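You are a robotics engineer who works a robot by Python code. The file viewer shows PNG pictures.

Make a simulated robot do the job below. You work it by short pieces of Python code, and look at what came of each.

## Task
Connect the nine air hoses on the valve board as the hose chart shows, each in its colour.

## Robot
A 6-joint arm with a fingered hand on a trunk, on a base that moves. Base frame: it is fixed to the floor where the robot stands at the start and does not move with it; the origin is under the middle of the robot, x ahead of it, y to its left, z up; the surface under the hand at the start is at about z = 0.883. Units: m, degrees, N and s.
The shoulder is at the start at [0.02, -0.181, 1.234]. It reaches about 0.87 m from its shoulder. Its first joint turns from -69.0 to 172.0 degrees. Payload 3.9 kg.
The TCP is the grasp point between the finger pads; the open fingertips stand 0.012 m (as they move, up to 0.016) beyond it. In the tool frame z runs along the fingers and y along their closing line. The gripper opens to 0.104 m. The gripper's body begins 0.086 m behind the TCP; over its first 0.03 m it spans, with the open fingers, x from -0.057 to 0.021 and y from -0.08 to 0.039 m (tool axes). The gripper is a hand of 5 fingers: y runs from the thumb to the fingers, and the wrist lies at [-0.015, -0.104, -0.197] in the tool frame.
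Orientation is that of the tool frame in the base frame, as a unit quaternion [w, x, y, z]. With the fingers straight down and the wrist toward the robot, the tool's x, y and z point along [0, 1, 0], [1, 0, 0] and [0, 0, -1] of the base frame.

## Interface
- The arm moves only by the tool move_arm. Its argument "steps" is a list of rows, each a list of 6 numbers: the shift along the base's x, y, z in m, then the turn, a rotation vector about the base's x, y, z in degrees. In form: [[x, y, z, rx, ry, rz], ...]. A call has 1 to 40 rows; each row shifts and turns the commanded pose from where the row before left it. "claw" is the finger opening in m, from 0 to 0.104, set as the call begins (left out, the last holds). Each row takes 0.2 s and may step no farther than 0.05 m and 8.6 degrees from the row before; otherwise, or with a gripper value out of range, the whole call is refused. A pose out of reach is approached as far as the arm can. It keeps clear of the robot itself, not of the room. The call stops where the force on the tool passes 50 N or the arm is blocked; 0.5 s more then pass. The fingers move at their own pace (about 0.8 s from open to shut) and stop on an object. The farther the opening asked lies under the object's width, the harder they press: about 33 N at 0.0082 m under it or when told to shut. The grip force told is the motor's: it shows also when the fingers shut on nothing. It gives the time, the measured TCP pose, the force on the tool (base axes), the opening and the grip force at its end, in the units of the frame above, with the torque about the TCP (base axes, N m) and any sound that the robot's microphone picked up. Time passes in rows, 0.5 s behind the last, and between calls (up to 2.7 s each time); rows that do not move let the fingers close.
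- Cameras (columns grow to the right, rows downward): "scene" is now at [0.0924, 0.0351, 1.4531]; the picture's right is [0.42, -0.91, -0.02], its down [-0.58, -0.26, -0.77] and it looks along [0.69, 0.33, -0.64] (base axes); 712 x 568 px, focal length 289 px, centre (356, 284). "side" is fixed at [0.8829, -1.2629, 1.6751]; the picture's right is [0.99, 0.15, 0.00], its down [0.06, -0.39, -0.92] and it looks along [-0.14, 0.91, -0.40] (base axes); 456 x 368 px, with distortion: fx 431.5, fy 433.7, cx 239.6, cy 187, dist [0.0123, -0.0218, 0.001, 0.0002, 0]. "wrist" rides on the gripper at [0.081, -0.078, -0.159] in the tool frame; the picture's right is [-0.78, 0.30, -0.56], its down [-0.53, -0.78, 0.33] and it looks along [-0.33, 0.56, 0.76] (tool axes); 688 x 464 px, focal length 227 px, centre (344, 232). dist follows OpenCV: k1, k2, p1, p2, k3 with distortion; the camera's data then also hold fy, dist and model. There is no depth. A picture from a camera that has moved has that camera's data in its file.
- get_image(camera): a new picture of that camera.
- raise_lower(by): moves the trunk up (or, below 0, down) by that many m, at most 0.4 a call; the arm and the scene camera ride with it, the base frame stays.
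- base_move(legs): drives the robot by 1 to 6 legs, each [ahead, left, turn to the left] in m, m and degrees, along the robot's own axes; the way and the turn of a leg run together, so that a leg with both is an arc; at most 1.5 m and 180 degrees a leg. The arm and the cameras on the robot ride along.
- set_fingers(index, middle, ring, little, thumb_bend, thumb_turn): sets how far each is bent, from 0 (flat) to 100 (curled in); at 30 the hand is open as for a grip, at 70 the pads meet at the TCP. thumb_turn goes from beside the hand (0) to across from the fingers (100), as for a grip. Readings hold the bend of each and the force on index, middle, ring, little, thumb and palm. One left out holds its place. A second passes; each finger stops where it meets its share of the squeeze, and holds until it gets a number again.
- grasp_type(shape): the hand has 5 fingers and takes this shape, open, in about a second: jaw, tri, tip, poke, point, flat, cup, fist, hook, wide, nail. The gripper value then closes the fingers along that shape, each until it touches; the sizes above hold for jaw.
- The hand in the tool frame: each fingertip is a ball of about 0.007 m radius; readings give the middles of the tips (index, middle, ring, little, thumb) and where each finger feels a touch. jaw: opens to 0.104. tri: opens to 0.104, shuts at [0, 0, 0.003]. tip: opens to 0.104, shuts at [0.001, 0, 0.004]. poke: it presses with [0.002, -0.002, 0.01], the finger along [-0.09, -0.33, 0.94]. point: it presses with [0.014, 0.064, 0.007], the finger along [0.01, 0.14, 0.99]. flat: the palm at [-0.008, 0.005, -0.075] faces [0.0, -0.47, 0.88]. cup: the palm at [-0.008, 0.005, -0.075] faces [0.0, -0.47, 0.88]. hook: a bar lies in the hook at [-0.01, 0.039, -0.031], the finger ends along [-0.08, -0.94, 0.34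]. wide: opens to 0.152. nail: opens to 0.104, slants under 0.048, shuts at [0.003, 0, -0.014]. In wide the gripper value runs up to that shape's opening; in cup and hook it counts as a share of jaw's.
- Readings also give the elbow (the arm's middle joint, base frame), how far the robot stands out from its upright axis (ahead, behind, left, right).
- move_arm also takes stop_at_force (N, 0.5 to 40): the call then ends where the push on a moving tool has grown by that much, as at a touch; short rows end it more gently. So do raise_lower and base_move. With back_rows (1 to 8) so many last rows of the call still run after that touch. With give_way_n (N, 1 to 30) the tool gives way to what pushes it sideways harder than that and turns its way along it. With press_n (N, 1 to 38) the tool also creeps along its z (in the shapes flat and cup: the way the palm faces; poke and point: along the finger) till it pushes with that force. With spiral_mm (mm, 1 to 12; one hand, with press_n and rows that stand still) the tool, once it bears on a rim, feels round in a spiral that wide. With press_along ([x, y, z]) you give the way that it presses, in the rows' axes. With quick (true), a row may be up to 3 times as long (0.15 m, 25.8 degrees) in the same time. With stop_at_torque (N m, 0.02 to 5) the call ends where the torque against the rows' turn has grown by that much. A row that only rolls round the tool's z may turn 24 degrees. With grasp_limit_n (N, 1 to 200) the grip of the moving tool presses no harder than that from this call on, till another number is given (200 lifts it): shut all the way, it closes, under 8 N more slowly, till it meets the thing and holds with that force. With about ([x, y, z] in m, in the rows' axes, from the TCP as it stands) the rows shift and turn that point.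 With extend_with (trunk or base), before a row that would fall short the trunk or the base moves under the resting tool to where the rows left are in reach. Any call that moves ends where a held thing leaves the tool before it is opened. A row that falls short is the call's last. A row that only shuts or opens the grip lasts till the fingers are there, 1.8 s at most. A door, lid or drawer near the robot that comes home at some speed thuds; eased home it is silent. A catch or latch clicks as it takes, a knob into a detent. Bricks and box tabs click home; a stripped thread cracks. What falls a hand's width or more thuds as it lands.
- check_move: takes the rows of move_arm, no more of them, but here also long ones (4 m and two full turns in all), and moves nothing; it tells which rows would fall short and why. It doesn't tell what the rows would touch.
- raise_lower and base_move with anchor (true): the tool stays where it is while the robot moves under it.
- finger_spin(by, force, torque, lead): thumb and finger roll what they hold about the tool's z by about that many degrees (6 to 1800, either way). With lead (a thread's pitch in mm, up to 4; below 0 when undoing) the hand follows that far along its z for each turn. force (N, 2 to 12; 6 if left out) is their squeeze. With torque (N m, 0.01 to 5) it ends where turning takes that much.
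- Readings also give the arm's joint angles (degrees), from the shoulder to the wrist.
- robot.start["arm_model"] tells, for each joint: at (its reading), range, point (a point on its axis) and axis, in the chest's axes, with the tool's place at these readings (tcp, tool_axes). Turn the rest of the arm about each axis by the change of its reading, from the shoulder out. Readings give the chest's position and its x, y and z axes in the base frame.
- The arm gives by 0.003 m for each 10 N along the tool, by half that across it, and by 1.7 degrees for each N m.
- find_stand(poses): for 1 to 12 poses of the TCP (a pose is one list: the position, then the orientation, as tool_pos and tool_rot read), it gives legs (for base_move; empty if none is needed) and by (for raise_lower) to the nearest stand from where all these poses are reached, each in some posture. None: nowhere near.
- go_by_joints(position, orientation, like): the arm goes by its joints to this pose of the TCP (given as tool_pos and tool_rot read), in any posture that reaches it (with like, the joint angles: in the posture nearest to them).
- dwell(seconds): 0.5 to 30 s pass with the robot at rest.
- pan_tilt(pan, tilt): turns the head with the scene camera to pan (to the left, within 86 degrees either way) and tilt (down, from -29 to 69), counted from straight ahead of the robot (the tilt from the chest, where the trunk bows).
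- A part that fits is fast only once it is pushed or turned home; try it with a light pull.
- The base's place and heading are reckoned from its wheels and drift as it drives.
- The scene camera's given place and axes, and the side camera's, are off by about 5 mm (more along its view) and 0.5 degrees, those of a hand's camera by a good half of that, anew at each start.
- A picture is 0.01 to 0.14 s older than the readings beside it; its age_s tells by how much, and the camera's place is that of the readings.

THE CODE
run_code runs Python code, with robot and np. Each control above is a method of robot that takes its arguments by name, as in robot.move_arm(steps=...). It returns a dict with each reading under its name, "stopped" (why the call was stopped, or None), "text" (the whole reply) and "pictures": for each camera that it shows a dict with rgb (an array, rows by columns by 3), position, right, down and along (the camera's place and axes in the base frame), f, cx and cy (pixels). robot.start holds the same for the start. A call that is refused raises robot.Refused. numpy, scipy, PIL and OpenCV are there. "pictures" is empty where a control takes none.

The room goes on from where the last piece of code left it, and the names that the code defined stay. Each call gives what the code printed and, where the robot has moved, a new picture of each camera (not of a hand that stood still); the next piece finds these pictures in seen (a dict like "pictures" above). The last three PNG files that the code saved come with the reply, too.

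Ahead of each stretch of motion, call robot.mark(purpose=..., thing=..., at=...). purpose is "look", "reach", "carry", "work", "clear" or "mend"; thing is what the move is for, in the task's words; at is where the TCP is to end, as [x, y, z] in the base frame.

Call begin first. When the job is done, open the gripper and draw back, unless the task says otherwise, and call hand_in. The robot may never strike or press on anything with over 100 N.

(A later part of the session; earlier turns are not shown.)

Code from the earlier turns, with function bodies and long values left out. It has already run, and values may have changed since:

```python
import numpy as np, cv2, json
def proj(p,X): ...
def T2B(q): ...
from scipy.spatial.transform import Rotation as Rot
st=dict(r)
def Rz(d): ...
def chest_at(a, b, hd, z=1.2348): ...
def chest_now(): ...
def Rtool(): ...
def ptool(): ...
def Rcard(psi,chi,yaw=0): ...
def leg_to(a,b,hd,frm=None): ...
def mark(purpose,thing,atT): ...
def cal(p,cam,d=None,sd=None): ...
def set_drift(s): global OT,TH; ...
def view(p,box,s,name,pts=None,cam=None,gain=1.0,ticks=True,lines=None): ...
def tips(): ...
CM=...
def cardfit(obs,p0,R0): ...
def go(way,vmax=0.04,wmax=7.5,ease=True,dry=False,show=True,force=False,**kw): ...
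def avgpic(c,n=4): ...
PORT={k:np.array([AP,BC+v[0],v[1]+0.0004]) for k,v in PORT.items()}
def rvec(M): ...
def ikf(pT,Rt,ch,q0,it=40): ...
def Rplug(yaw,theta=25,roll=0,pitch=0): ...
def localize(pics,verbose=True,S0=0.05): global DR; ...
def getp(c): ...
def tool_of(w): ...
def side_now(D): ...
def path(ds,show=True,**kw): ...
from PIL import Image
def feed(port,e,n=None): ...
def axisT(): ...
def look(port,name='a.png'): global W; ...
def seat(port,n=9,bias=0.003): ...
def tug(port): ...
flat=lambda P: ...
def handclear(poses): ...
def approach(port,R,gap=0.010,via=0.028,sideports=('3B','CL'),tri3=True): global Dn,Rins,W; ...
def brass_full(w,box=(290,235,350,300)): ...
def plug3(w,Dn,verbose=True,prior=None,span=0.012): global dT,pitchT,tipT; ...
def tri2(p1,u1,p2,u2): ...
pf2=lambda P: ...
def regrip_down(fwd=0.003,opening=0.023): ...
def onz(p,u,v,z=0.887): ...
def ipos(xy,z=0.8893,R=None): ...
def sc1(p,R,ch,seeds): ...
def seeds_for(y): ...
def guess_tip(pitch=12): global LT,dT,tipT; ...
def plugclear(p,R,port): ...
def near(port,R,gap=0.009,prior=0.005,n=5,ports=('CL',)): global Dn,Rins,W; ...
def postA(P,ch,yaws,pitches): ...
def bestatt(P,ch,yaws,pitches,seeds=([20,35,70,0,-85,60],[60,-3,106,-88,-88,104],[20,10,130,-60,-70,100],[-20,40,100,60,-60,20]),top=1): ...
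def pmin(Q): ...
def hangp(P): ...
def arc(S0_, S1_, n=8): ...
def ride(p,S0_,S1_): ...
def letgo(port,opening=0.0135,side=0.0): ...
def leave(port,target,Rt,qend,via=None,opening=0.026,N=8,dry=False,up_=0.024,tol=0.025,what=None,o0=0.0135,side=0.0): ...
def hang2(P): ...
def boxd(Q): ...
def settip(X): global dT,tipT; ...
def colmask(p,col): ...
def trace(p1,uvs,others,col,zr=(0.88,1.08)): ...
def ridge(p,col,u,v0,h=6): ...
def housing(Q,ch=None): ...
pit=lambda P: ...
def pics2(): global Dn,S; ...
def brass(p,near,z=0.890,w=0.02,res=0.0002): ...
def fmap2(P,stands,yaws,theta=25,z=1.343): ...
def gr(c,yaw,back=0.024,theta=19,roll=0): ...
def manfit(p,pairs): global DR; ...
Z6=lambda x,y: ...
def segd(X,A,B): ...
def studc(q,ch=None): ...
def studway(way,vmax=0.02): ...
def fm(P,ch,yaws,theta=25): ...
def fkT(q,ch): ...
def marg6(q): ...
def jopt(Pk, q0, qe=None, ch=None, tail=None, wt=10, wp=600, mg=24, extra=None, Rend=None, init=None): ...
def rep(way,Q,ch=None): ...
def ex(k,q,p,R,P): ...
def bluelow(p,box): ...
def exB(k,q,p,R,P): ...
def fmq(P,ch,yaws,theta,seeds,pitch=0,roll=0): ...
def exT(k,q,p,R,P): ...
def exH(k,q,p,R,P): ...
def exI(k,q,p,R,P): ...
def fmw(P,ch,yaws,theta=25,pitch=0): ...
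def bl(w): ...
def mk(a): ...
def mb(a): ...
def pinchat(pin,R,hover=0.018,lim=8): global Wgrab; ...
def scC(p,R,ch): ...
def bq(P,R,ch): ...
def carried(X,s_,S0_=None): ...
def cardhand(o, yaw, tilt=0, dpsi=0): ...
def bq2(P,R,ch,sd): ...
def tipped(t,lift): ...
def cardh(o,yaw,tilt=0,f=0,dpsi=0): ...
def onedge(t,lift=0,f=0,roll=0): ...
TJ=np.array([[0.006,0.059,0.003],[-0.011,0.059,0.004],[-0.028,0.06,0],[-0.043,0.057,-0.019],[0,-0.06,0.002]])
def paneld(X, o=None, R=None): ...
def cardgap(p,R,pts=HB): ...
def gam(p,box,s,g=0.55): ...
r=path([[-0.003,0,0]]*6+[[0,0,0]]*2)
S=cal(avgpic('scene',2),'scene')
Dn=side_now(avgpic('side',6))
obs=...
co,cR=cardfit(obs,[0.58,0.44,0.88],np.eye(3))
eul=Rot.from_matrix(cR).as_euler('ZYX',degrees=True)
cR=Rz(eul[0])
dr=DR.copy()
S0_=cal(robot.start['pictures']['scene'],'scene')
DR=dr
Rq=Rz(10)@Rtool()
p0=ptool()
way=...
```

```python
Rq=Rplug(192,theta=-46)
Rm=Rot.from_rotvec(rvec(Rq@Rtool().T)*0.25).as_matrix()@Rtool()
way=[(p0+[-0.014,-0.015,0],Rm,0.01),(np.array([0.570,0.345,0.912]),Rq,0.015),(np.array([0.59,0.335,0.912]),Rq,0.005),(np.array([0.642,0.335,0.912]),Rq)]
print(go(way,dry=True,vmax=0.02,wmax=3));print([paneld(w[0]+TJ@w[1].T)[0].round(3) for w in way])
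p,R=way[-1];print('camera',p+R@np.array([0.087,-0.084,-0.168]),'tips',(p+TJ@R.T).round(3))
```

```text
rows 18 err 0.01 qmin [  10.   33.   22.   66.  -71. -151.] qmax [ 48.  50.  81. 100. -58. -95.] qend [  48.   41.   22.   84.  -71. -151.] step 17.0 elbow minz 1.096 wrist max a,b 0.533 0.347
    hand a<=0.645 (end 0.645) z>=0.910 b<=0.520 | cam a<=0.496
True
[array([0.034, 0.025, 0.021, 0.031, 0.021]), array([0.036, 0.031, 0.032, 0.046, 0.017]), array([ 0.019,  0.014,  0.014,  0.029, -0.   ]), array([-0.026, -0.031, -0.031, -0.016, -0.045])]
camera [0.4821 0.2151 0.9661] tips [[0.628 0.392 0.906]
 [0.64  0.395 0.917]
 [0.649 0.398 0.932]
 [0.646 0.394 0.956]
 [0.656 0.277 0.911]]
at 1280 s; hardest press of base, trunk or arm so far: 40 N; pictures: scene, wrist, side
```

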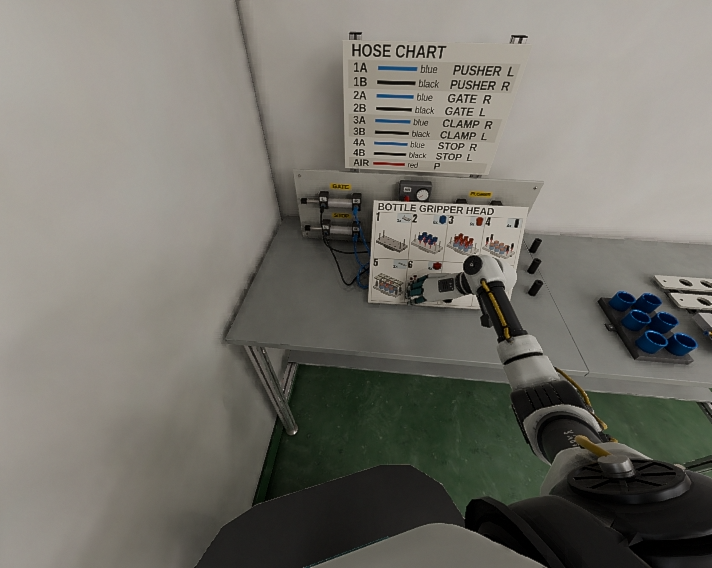

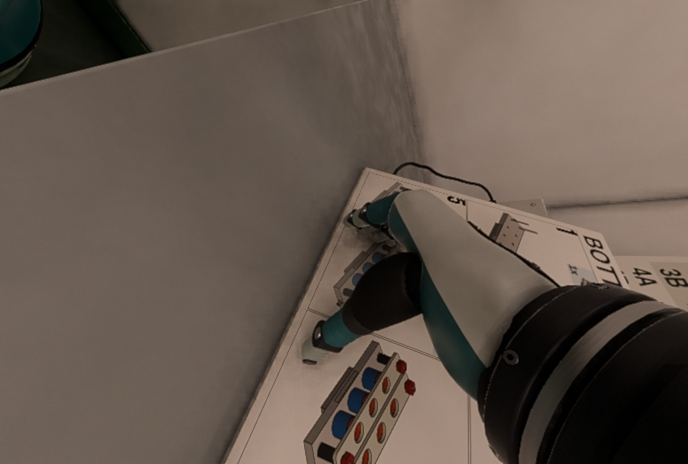

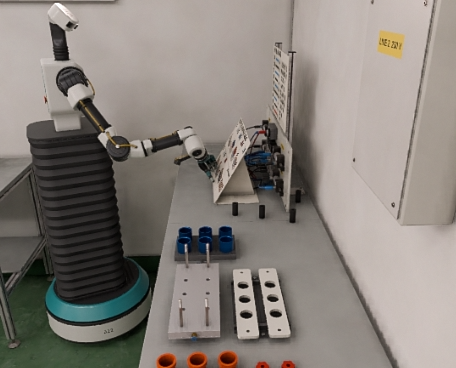

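```python
ch=chest_now()
for yw,th,ro,b,z in ((192,-46,0,0.335,0.912),(188,-46,0,0.345,0.912),(188,-46,-8,0.345,0.918),(188,-46,8,0.345,0.918),(188,-52,0,0.345,0.915),(190,-40,8,0.345,0.92),(190,-40,-8,0.345,0.92)):
    R=Rplug(yw,theta=th,roll=ro);p=np.array([0.642,b,z]);q,e,_=ikf(p,R,ch,[40,41,40,80,-70,-135]);print(yw,th,ro,b,q.round(),round(e,4),(p+TJ@R.T)[[0,2,4]].round(3).tolist(),'cam z',(p+R@np.array([0.087,-0.084,-0.168]))[2].round(3))
```

```text
192 -46 0 0.335 [  48.   41.   22.   84.  -71. -151.] 0.0096 [[0.628, 0.392, 0.906], [0.649, 0.398, 0.932], [0.656, 0.277, 0.911]] cam z 0.966
188 -46 0 0.345 [  35.   41.   43.   87.  -65. -137.] 0.0 [[0.632, 0.403, 0.906], [0.653, 0.407, 0.932], [0.652, 0.286, 0.911]] cam z 0.966
188 -46 -8 0.345 [  47.   41.   22.   92.  -71. -148.] 0.0099 [[0.632, 0.403, 0.92], [0.653, 0.404, 0.946], [0.652, 0.287, 0.908]] cam z 0.96
188 -46 8 0.345 [  28.   41.   56.   78.  -62. -128.] 0.0001 [[0.632, 0.402, 0.903], [0.653, 0.409, 0.93], [0.652, 0.286, 0.925]] cam z 0.983
188 -52 0 0.345 [  29.   43.   48.   94.  -60. -141.] 0.0001 [[0.632, 0.403, 0.908], [0.651, 0.407, 0.937], [0.652, 0.286, 0.914]] cam z 0.95
190 -40 8 0.345 [  35.   39.   50.   72.  -69. -127.] 0.0 [[0.629, 0.401, 0.906], [0.652, 0.41, 0.929], [0.654, 0.286, 0.927]] cam z 1.004
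190 -40 -8 0.345 [  56.   39.   11.   82.  -77. -147.] 0.1244 [[0.629, 0.403, 0.922], [0.653, 0.405, 0.946], [0.654, 0.287, 0.91]] cam z 0.98
at 1280 s; hardest press of base, trunk or arm so far: 40 N; pictures: none, as the robot has not moved
```

```python
Rq=Rplug(191,theta=-45,roll=8)
Rm=Rot.from_rotvec(rvec(Rq@Rtool().T)*0.25).as_matrix()@Rtool()
wa=[(p0+[-0.014,-0.015,0.001],Rm,0.01),(np.array([0.574,0.355,0.916]),Rq,0.012),(np.array([0.586,0.342,0.916]),Rq)]
wb=[(np.array([0.648,0.342,0.916]),Rq)]
print([paneld(w[0]+TJ@w[1].T)[0].round(3) for w in wa+wb])
if go([w if len(w)==3 else w+(0.004,) for w in wa]+wb,dry=True,vmax=0.02,wmax=4):
    mark('mend','slide the instruction card to its place',wb[0][0])
    r=go(wa,vmax=0.025,wmax=5,show=False);print(r['stopped'],ptool(),r['finger forces'])
    r=go(wb,vmax=0.006,stop_at_force=12);print(r.get('touch'),r.get('heard'))
    S=cal(avgpic('scene',2),'scene');Dn=side_now(avgpic('side',6))
    view(S,(290,160,570,370),6,'a.png',gain=1.1);Image.fromarray(gam(Dn,(200,105,300,215),10)).save('c.png')
```

```text
[array([0.033, 0.025, 0.02 , 0.03 , 0.023]), array([0.03 , 0.025, 0.024, 0.039, 0.021]), array([0.02 , 0.015, 0.014, 0.029, 0.01 ]), array([-0.034, -0.039, -0.039, -0.025, -0.043])]
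rows 19 err 0.0 qmin [   8.   33.   47.   66.  -71. -135.] qmax [ 35.  49.  83.  86. -56. -95.] qend [  35.   40.   47.   77.  -66. -135.] step 9.0 elbow minz 1.094 wrist max a,b 0.537 0.348
    hand a<=0.651 (end 0.651) z>=0.913 b<=0.520 | cam a<=0.499
None [0.5871 0.3423 0.9149] [0.0, 0.6, 0.1, 0.0, 0.2, 0.1]
rows 12 err 0.0 qmin [  13.   40.   47.   77.  -66. -135.] qmax [  35.   48.   74.   85.  -58. -122.] qend [  35.   40.   47.   77.  -66. -135.] step 3.0 elbow minz 1.129 wrist max a,b 0.537 0.237
    hand a<=0.651 (end 0.651) z>=0.911 b<=0.400 | cam a<=0.499
t 1286.5 stop None T [0.6426 0.3387 0.9169] F [-7.1847 -2.8249  1.7   ] M [0.1464 0.0433 0.44  ] gap 0.0991 gf 0.0 ff [0.0, 8.1, 0.0, 0.0, 0.0, 0.0] q [33.3, 41.0, 0.0, 49.4, 79.0, -67.1, -134.9]
{'touch': [None, [-0.0152, 0.0616, 0.0107], None, None, None], "joints allow a turn about the tool's z of": [80.0, -60.0], 'hardest press of base, trunk or arm so far': '40 N', 'stops so far': 1}
[None, [-0.0152, 0.0616, 0.0107], None, None, None] None
at 1286 s; hardest press of base, trunk or arm so far: 40 N; pictures: scene, wrist, side, a.png, c.png
```

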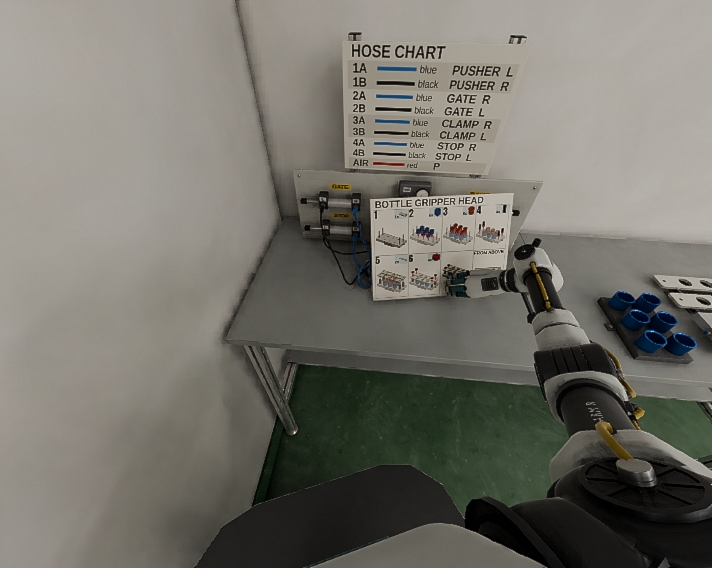

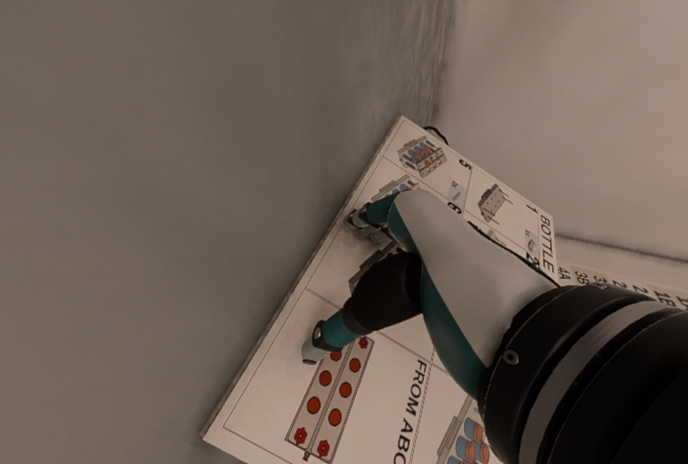

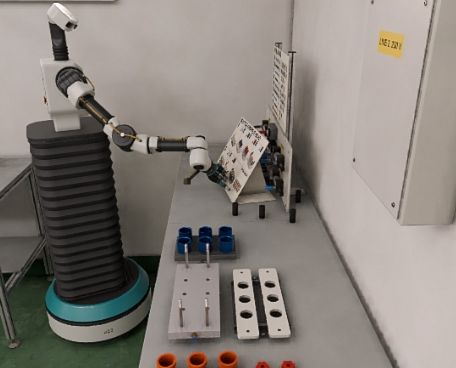

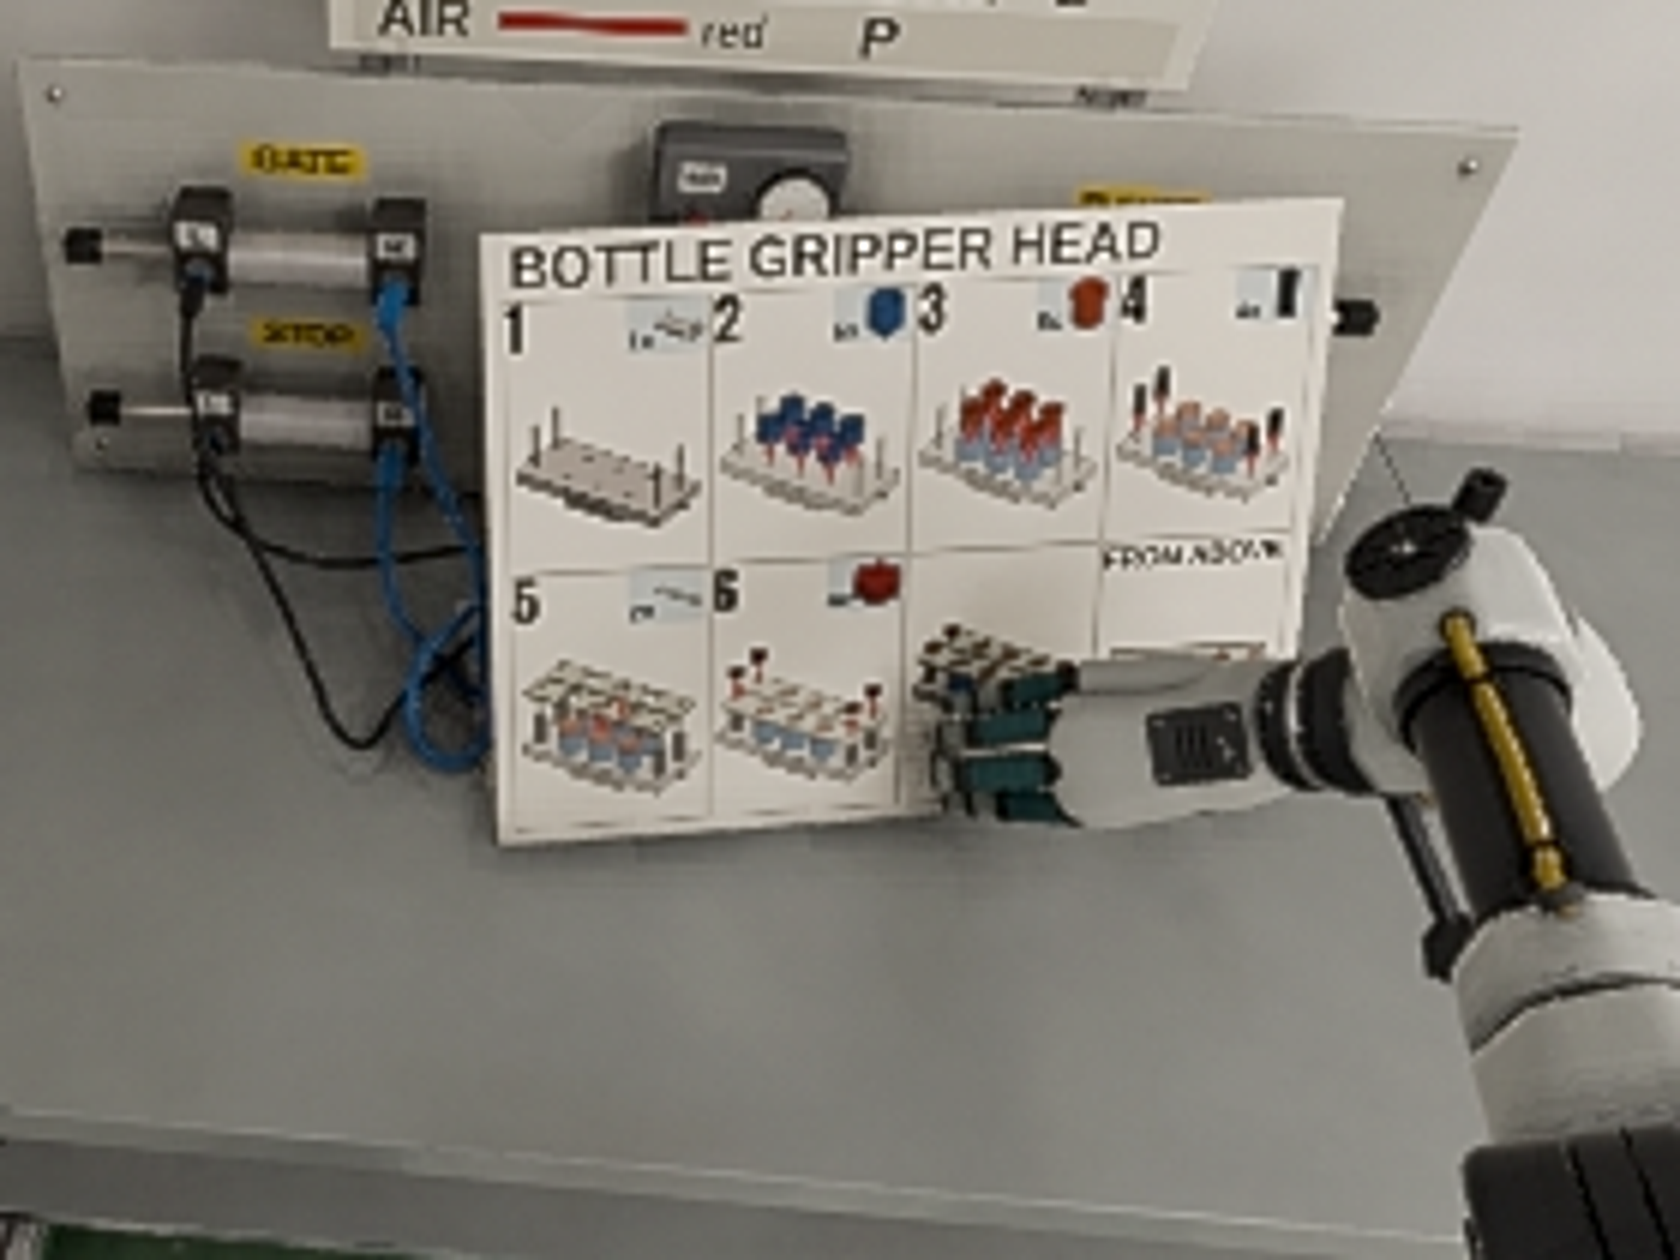

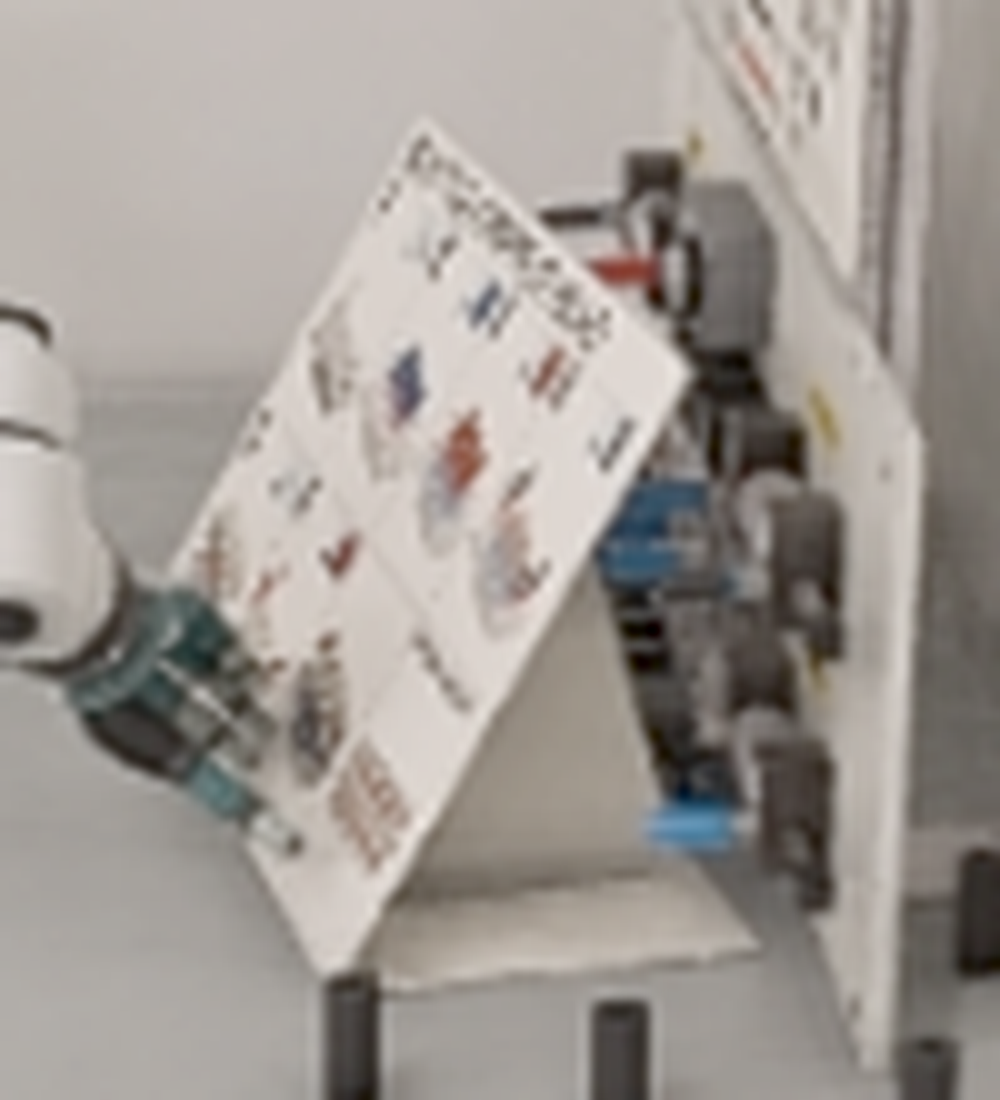

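```python
def cfit(o,p0=(0.6,0.42,0.884),y0=10):
    co,cR=cardfit(o,list(p0),Rz(y0));e=Rot.from_matrix(cR).as_euler('ZYX',degrees=True);print(co.round(4),e.round(1))
    for nm,v in (('front',(0,0,0)),('com',(0.078,0,0.09)),('foot centre',(0.094,0,0)),('top',(0.1515,0,0.261))):
        d=co+cR@np.array(v)-(np.array([0.6225,0.439,0.8845])+Rz(-2.4)@np.array(v));print('  ',nm,(d*1000).round(),round(np.linalg.norm(d)*1000))
    return co,cR
_=cfit([(S,'TL',290+479/6,160+236/6),(S,'TR',290+1343/6,160+199/6),(S,'BL',290+498/6,160+847/6),(Dn,'KR',200+762/10-.2,105+947/10-.3),(Dn,'TR',200+690/10-.2,105+370/10-.3),(Dn,'TL',200+422/10-.2,105+118/10-.3)])
mark('clear','instruction card',ptool()+[-0.05,0,0.0])
r=path([[-0.003,0,0]]*16+[[0,0,0]]*2);print(r.get('touch'),r.get('heard'))
S=cal(avgpic('scene',2),'scene');Dn=side_now(avgpic('side',6))
view(S,(290,160,570,370),6,'a.png',gain=1.1);Image.fromarray(gam(Dn,(200,105,300,215),10)).save('c.png')
```

```text
res [ 0.4  0.3 -0.5 -0.1  0.2 -0.7 -0.5 -0.5 -0.2  0.3 -0.2  0.2]
[0.6315 0.4206 0.8828] [11.1 -0.5  0. ]
   front [  9. -18.  -2.] 21
   com [ 7. -0. -1.] 7
   foot centre [ 7.  4. -1.] 8
   top [ 4. 16. -0.] 17
t 1290.1 stop None T [0.5982 0.3412 0.915 ] F [-1.2106  0.1197  0.8   ] M [0.0078 0.029  0.04  ] gap 0.0991 gf 0.0 ff [0.0, 0.7, 0.0, 0.1, 0.1, 0.0] q [15.0, 47.0, 0.0, 71.3, 85.2, -59.5, -123.6]
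{'mean force': [-0.3, -0.3, 0.23], 'touch': [None, [-0.0161, 0.0619, 0.0118], None, None, None], "joints allow a turn about the tool's z of": [190.0, -70.0], 'hardest press of base, trunk or arm so far': '40 N', 'stops so far': 1}
[None, [-0.0161, 0.0619, 0.0118], None, None, None] None
at 1290 s; hardest press of base, trunk or arm so far: 40 N; pictures: scene, wrist, side, a.png, c.png
```

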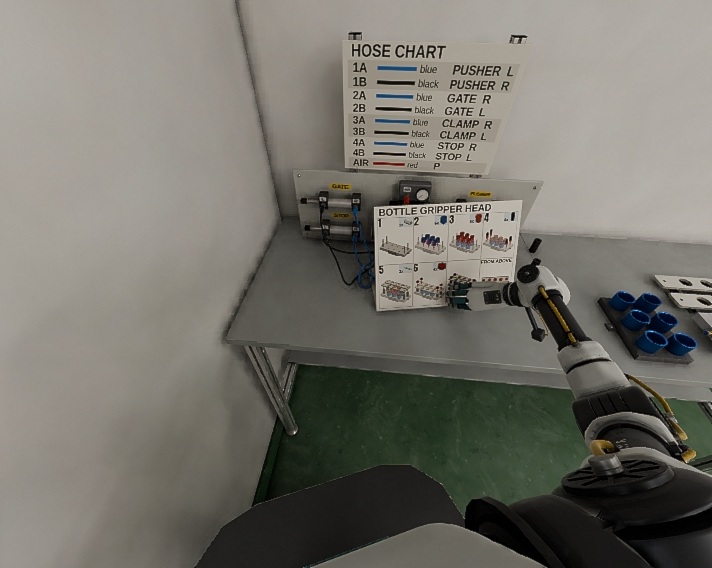

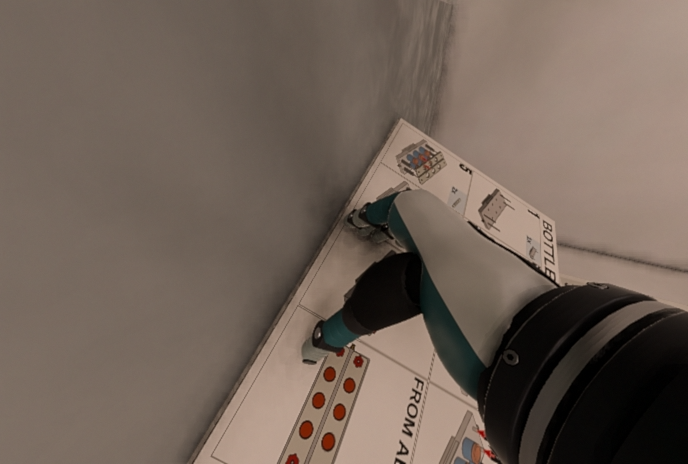

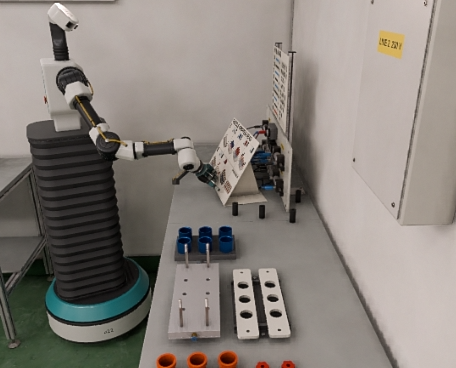

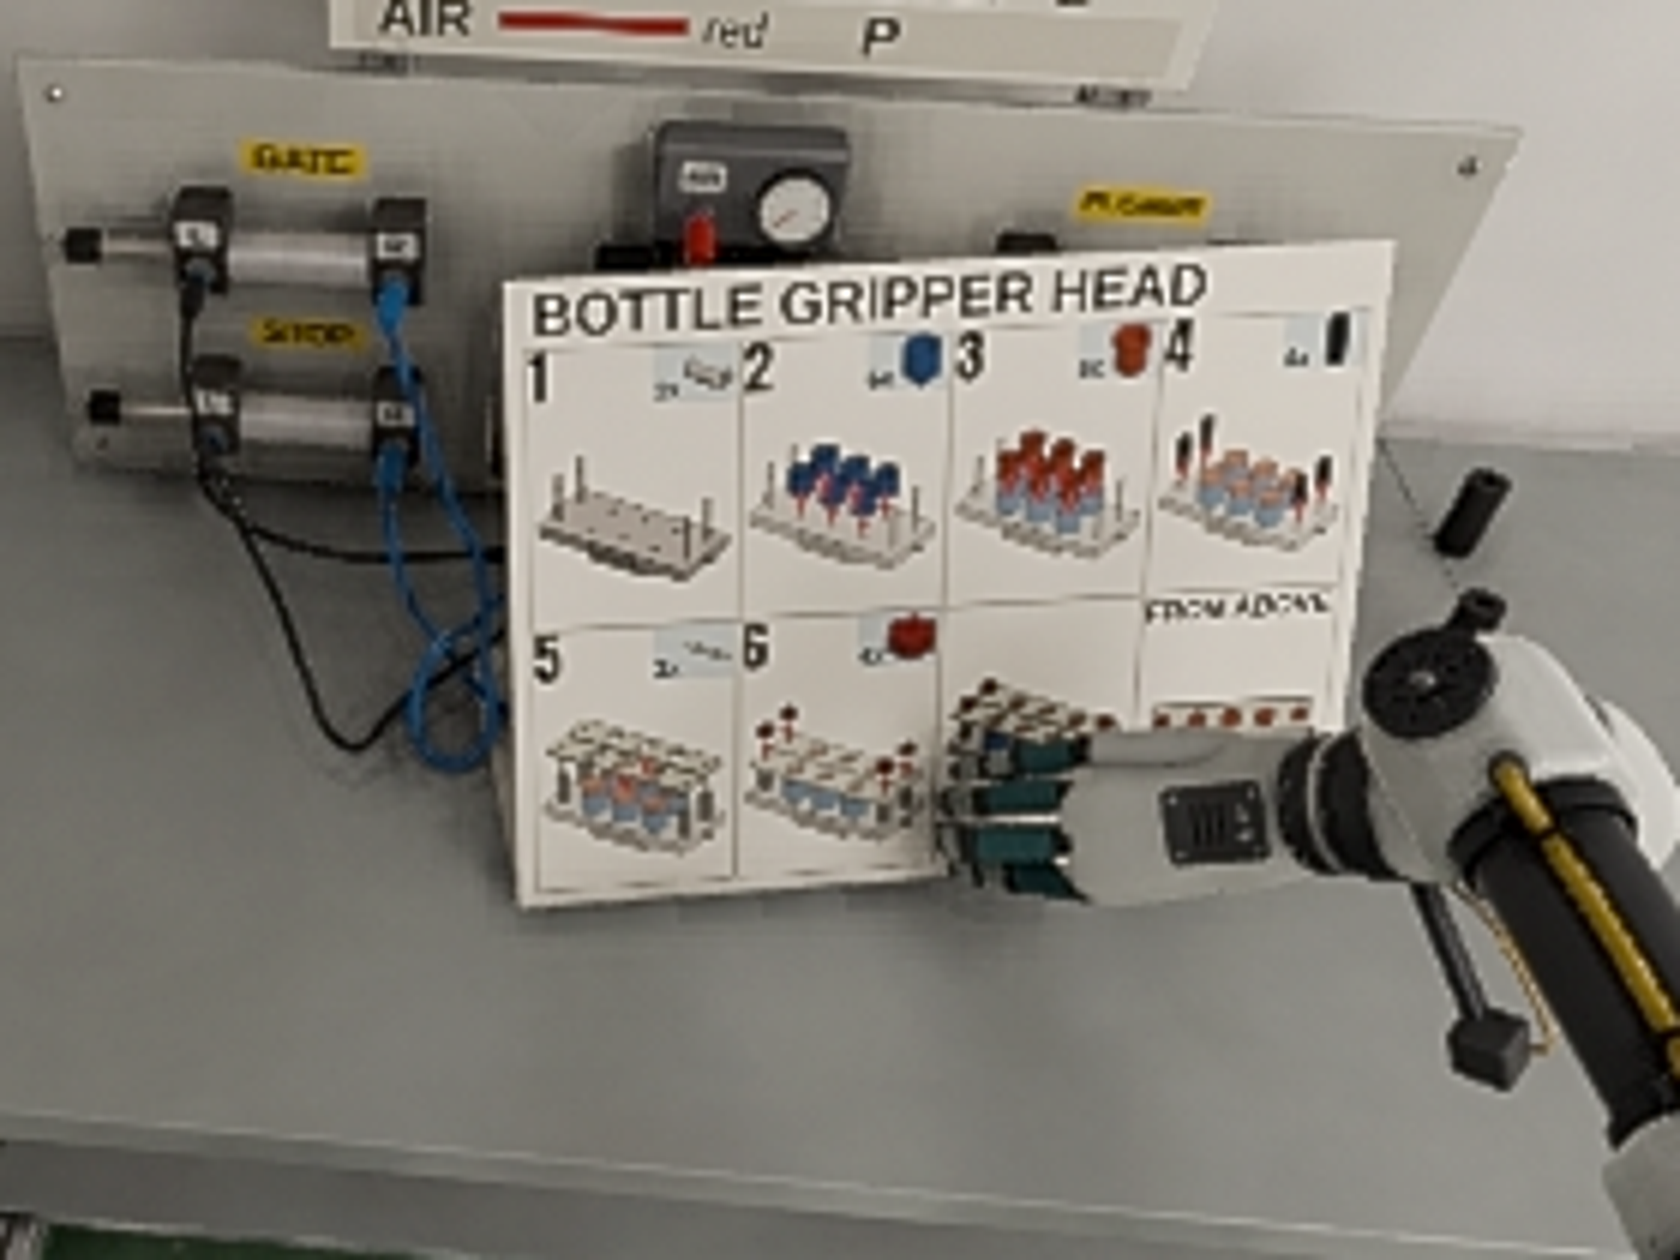

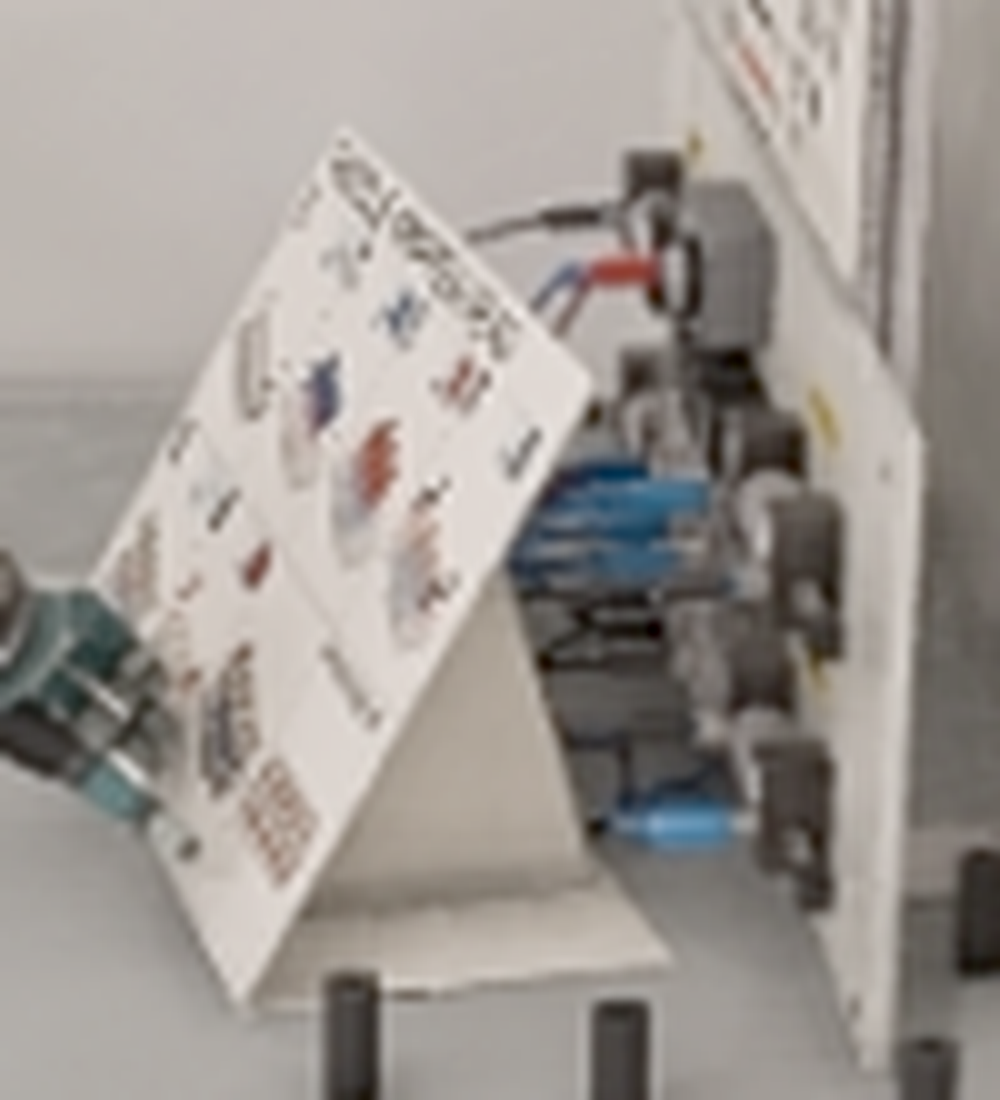

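```python
co,cR=cfit([(S,'TL',290+502/6,160+283/6),(S,'TR',290+1396/6,160+241/6),(S,'BL',290+520/6,160+909/6),(Dn,'KR',200+672/10-.2,105+965/10-.3),(Dn,'TR',200+595/10-.2,105+380/10-.3),(Dn,'TL',200+340/10-.2,105+124/10-.3),(Dn,'BR',200+240/10-.2,105+1008/10-.3)])
Wm=getp('wrist');pW,RW=tool_of(Wm)
mask=np.zeros((464,688),np.uint8);cv2.fillPoly(mask,[np.array([(343,215),(400,188),(430,190),(560,285),(688,305),(688,464),(490,464),(478,400),(440,365),(420,318),(365,345),(325,365),(300,362),(302,335),(345,300),(365,268),(385,245),(345,232)])],1)
def vis(p,R,X):
    Xs=pW+(np.array(X)-p)@R@RW.T;u=proj(Wm,T2B(Xs));ok_=(u[:,0]>0)&(u[:,0]<687)&(u[:,1]>0)&(u[:,1]<463)
    return ok_&(mask[np.clip(u[:,1].astype(int),0,463),np.clip(u[:,0].astype(int),0,687)]==0)
G=np.array([(a,b,0.92) for a in np.arange(0.63,0.82,0.02) for b in np.arange(0.28,0.66,0.02)])
res=[]
for S_ in ((0.10,0.62,21),(0.10,0.63,28)):
  ch=chest_at(*S_,1.341)
  for yw in (-20,0,20,40):
    for pi in (0,-10,-20):
      for b in (0.28,0.36,0.44,0.6):
        R=Rplug(yw,theta=35,pitch=pi,roll=0);cam=np.array([0.835,b+0.08,0]);off=R@np.array([0.081,-0.078,-0.159]);p=cam-off;p[2]=1.19
        s,q=sc1(p,R,ch,[[50,15,60,-30,-100,110],[40,30,80,0,-100,80]])
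        if q is not None and s>4: res.append((round(vis(p,R,G).mean(),2),S_,yw,pi,p.round(3).tolist(),int(s),q.round().astype(int).tolist()))
res.sort(key=lambda t:-t[0])
for t in res[:12]: print(t)
```

```text
res [ 0.4  0.2 -0.4 -0.   0.2 -0.4 -0.4 -0.9 -0.1  0.4 -0.   0.3 -0.1  0. ]
[0.5909 0.4079 0.8834] [11.2 -0.4  0.1]
   front [-32. -31.  -1.] 44
   com [-34. -13.  -1.] 36
   foot centre [-33.  -9.  -0.] 34
   top [-36.   4.  -0.] 36
(np.float64(0.65), (0.1, 0.62, 21), 40, -10, [0.88, 0.456, 1.19], 28, [57, 16, 67, -13, -87, 66])
(np.float64(0.65), (0.1, 0.63, 28), 40, -10, [0.88, 0.456, 1.19], 23, [50, 28, 76, -4, -91, 69])
(np.float64(0.62), (0.1, 0.62, 21), 40, -20, [0.857, 0.436, 1.19], 20, [59, 16, 66, -17, -94, 59])
(np.float64(0.62), (0.1, 0.63, 28), 40, -20, [0.857, 0.436, 1.19], 16, [52, 28, 75, -8, -99, 62])
(np.float64(0.59), (0.1, 0.62, 21), 20, -20, [0.827, 0.434, 1.19], 11, [58, 12, 66, -29, -103, 75])
(np.float64(0.59), (0.1, 0.63, 28), 20, -20, [0.827, 0.434, 1.19], 6, [52, 23, 75, -21, -108, 76])
(np.float64(0.52), (0.1, 0.62, 21), 0, -20, [0.798, 0.602, 1.19], 4, [71, -8, 39, -45, -111, 108])
(np.float64(0.52), (0.1, 0.62, 21), 20, -10, [0.856, 0.445, 1.19], 20, [57, 12, 67, -27, -95, 82])
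(np.float64(0.52), (0.1, 0.63, 28), 20, -10, [0.856, 0.445, 1.19], 15, [50, 23, 75, -19, -100, 83])
(np.float64(0.51), (0.1, 0.62, 21), 0, -10, [0.829, 0.442, 1.19], 11, [59, 8, 62, -39, -104, 98])
(np.float64(0.51), (0.1, 0.62, 21), 20, -20, [0.827, 0.354, 1.19], 13, [56, 22, 68, -20, -102, 72])
(np.float64(0.51), (0.1, 0.62, 21), 40, -20, [0.857, 0.356, 1.19], 22, [57, 25, 67, -8, -93, 56])
at 1290 s; hardest press of base, trunk or arm so far: 40 N; pictures: none, as the robot has not moved
```

```python
S=side_now(avgpic('side',4))
Dn=avgpic('scene',4)
print(type(S), S.keys() if isinstance(S,dict) else None)
import inspect
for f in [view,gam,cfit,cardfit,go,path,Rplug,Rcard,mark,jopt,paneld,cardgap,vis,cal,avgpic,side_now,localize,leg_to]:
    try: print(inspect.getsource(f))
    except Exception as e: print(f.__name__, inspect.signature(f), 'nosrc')
```

```text
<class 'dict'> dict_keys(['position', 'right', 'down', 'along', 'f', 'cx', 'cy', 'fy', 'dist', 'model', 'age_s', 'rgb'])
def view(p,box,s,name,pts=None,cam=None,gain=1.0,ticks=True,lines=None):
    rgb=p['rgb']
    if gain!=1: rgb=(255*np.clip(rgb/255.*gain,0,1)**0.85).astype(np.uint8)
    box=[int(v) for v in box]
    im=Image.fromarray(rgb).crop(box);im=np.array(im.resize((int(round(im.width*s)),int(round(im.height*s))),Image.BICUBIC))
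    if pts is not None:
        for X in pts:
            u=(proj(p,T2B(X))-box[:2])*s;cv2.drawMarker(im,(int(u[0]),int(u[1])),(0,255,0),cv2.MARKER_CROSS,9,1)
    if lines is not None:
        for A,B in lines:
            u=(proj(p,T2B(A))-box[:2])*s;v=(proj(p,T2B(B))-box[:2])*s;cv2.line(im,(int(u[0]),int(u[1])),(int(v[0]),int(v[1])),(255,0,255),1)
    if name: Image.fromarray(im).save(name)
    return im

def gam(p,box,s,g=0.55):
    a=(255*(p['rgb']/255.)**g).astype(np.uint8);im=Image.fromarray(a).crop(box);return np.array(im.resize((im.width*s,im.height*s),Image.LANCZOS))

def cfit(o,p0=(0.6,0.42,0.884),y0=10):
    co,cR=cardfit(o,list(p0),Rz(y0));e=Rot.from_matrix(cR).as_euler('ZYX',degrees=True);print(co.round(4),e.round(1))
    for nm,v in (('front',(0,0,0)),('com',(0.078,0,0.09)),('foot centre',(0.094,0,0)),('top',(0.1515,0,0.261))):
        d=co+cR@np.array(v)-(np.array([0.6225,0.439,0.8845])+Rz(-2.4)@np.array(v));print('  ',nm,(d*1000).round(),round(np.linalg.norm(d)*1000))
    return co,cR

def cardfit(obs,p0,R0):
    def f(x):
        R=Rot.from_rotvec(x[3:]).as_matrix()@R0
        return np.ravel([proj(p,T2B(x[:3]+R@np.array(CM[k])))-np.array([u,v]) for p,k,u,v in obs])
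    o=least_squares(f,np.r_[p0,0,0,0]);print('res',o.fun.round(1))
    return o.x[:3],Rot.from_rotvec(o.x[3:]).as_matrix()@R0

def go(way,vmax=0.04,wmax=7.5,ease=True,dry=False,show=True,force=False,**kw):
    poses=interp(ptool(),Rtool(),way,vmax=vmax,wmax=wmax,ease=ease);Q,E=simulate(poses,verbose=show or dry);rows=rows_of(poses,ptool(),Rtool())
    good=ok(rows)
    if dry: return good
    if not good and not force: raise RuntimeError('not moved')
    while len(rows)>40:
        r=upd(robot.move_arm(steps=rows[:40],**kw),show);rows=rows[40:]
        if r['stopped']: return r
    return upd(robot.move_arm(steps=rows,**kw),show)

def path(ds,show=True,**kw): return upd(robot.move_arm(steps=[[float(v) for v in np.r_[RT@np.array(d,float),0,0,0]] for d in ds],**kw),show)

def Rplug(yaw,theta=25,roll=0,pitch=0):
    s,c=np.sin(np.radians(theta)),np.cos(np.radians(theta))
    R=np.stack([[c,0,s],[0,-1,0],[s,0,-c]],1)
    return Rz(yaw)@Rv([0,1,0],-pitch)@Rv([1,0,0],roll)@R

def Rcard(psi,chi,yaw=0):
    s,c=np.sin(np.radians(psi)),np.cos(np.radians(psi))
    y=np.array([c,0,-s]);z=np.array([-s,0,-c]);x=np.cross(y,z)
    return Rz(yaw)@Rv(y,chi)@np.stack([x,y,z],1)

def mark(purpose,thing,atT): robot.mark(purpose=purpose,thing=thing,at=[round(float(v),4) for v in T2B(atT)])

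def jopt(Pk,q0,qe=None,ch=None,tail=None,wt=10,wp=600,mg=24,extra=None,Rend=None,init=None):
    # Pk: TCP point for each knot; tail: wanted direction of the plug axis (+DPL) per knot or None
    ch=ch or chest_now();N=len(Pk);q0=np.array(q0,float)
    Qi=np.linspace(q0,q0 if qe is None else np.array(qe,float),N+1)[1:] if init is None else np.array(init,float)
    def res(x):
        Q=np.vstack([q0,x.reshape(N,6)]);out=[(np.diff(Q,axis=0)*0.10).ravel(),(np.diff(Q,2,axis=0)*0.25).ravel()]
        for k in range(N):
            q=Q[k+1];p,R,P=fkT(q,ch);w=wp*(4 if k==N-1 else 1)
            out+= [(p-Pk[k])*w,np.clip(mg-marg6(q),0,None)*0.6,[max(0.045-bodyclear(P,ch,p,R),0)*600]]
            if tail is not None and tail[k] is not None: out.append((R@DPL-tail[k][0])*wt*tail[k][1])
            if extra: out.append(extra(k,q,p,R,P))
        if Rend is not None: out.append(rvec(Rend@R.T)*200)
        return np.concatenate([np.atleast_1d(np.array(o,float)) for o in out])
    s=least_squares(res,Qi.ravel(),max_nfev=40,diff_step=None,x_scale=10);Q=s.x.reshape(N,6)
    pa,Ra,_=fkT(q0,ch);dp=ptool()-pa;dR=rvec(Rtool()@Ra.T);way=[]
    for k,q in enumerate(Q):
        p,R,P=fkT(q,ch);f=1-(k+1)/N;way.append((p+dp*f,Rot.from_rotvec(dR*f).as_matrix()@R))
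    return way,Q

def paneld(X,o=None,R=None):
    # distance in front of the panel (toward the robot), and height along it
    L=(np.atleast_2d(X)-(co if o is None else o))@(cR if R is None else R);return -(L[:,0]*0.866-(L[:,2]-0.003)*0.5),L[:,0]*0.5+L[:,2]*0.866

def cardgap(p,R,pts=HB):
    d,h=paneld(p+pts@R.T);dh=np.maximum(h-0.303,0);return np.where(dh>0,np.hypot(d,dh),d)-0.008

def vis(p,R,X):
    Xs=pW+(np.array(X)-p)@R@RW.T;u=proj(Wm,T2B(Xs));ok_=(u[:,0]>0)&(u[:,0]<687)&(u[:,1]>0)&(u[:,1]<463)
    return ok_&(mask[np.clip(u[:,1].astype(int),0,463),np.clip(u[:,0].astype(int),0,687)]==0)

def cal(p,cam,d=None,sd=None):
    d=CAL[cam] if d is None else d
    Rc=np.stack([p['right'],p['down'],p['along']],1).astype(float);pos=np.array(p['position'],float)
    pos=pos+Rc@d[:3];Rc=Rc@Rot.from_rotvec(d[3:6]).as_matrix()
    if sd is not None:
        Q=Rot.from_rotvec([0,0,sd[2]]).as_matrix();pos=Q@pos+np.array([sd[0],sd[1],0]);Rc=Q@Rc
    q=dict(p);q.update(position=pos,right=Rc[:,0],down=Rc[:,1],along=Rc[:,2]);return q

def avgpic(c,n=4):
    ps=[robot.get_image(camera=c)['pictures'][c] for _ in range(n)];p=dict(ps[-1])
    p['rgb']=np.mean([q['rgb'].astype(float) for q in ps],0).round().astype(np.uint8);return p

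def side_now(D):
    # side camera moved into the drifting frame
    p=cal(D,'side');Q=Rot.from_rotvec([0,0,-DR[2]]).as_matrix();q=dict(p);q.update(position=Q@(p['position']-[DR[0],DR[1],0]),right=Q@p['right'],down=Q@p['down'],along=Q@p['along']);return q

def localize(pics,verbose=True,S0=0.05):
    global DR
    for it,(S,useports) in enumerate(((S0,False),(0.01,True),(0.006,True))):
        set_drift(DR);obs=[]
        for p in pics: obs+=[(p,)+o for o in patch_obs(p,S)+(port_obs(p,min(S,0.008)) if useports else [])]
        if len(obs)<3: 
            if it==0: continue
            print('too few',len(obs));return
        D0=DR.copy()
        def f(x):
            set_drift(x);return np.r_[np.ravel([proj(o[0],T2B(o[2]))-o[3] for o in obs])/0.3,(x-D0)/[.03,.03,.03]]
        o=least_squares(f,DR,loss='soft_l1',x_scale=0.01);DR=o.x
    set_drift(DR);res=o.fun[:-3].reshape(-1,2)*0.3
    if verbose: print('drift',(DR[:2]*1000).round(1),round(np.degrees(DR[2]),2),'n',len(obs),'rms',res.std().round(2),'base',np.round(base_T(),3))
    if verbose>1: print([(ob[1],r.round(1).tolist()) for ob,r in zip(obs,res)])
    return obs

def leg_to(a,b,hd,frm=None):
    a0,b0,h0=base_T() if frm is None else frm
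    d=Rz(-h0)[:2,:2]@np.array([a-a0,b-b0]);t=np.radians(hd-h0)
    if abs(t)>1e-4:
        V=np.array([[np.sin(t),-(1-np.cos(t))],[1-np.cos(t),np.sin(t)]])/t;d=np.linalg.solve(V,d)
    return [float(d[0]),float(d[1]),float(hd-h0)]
at 1290 s; hardest press of base, trunk or arm so far: 40 N; pictures: none, as the robot has not moved
```

```python
Sc=avgpic('scene',6); Sd=avgpic('side',6); Wn=avgpic('wrist',4)
Image.fromarray(cv2.resize(Sc['rgb'],None,fx=2,fy=2,interpolation=cv2.INTER_CUBIC)).save('a.png')
Image.fromarray(cv2.resize(Sd['rgb'],None,fx=3,fy=3,interpolation=cv2.INTER_CUBIC)).save('b.png')
Image.fromarray(cv2.resize(Wn['rgb'],None,fx=2,fy=2,interpolation=cv2.INTER_CUBIC)).save('c.png')
print(st['text'] if 'text' in st else st.keys())
```

```text
time_s: 1290.1
tool_pos: [0.4922, 0.4977, 0.915]
tool_rot: [0.388, -0.236, 0.89, 0.027]
wrist_force: [-1.2, -0.2, 0.8]
mean force: [-0.3, -0.3, 0.23]
torque: [0.0, 0.03, 0.04]
finger_gap: 0.0991
grip_force: 0.0
shape: jaw
bend: [31.0, 30.0, 30.0, 31.0, 15.0, 97.0]
finger forces: [0.0, 0.7, 0.0, 0.1, 0.1, 0.0]
fingertips: [[0.0056, 0.0575, 0.0029], [-0.0111, 0.0588, 0.0042], [-0.0282, 0.0606, -0.0007], [-0.0433, 0.0563, -0.0189], [0.0006, -0.0591, 0.0015]]
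touch: [-, [-0.0161, 0.0619, 0.0118], -, -, -]
joint angles: [15.0, 47.0, 0.0, 71.3, 85.2, -59.5, -123.6]
elbow: [0.1022, 0.3176, 1.133]
joints allow a turn about the tool's z of: [190.0, -70.0]
trunk travel left (down, up): [-0.444, 0.013]
robot x, y, heading: [-0.2248, 0.6004, 35.9]
stands out: [0.56, 0.32, 0.284, 0.623]
chest position: [-0.2447, 0.582, 1.3394]
chest axes: [[0.8107, 0.5855, -0.0013], [-0.5854, 0.8107, 0.004], [0.0034, -0.0025, 1.0]]
head pan, tilt: [-15.0, 45.0]
hardest press of base, trunk or arm so far: 40 N
stops so far: 1
at 1290 s; hardest press of base, trunk or arm so far: 40 N; pictures: a.png, b.png, c.png
```

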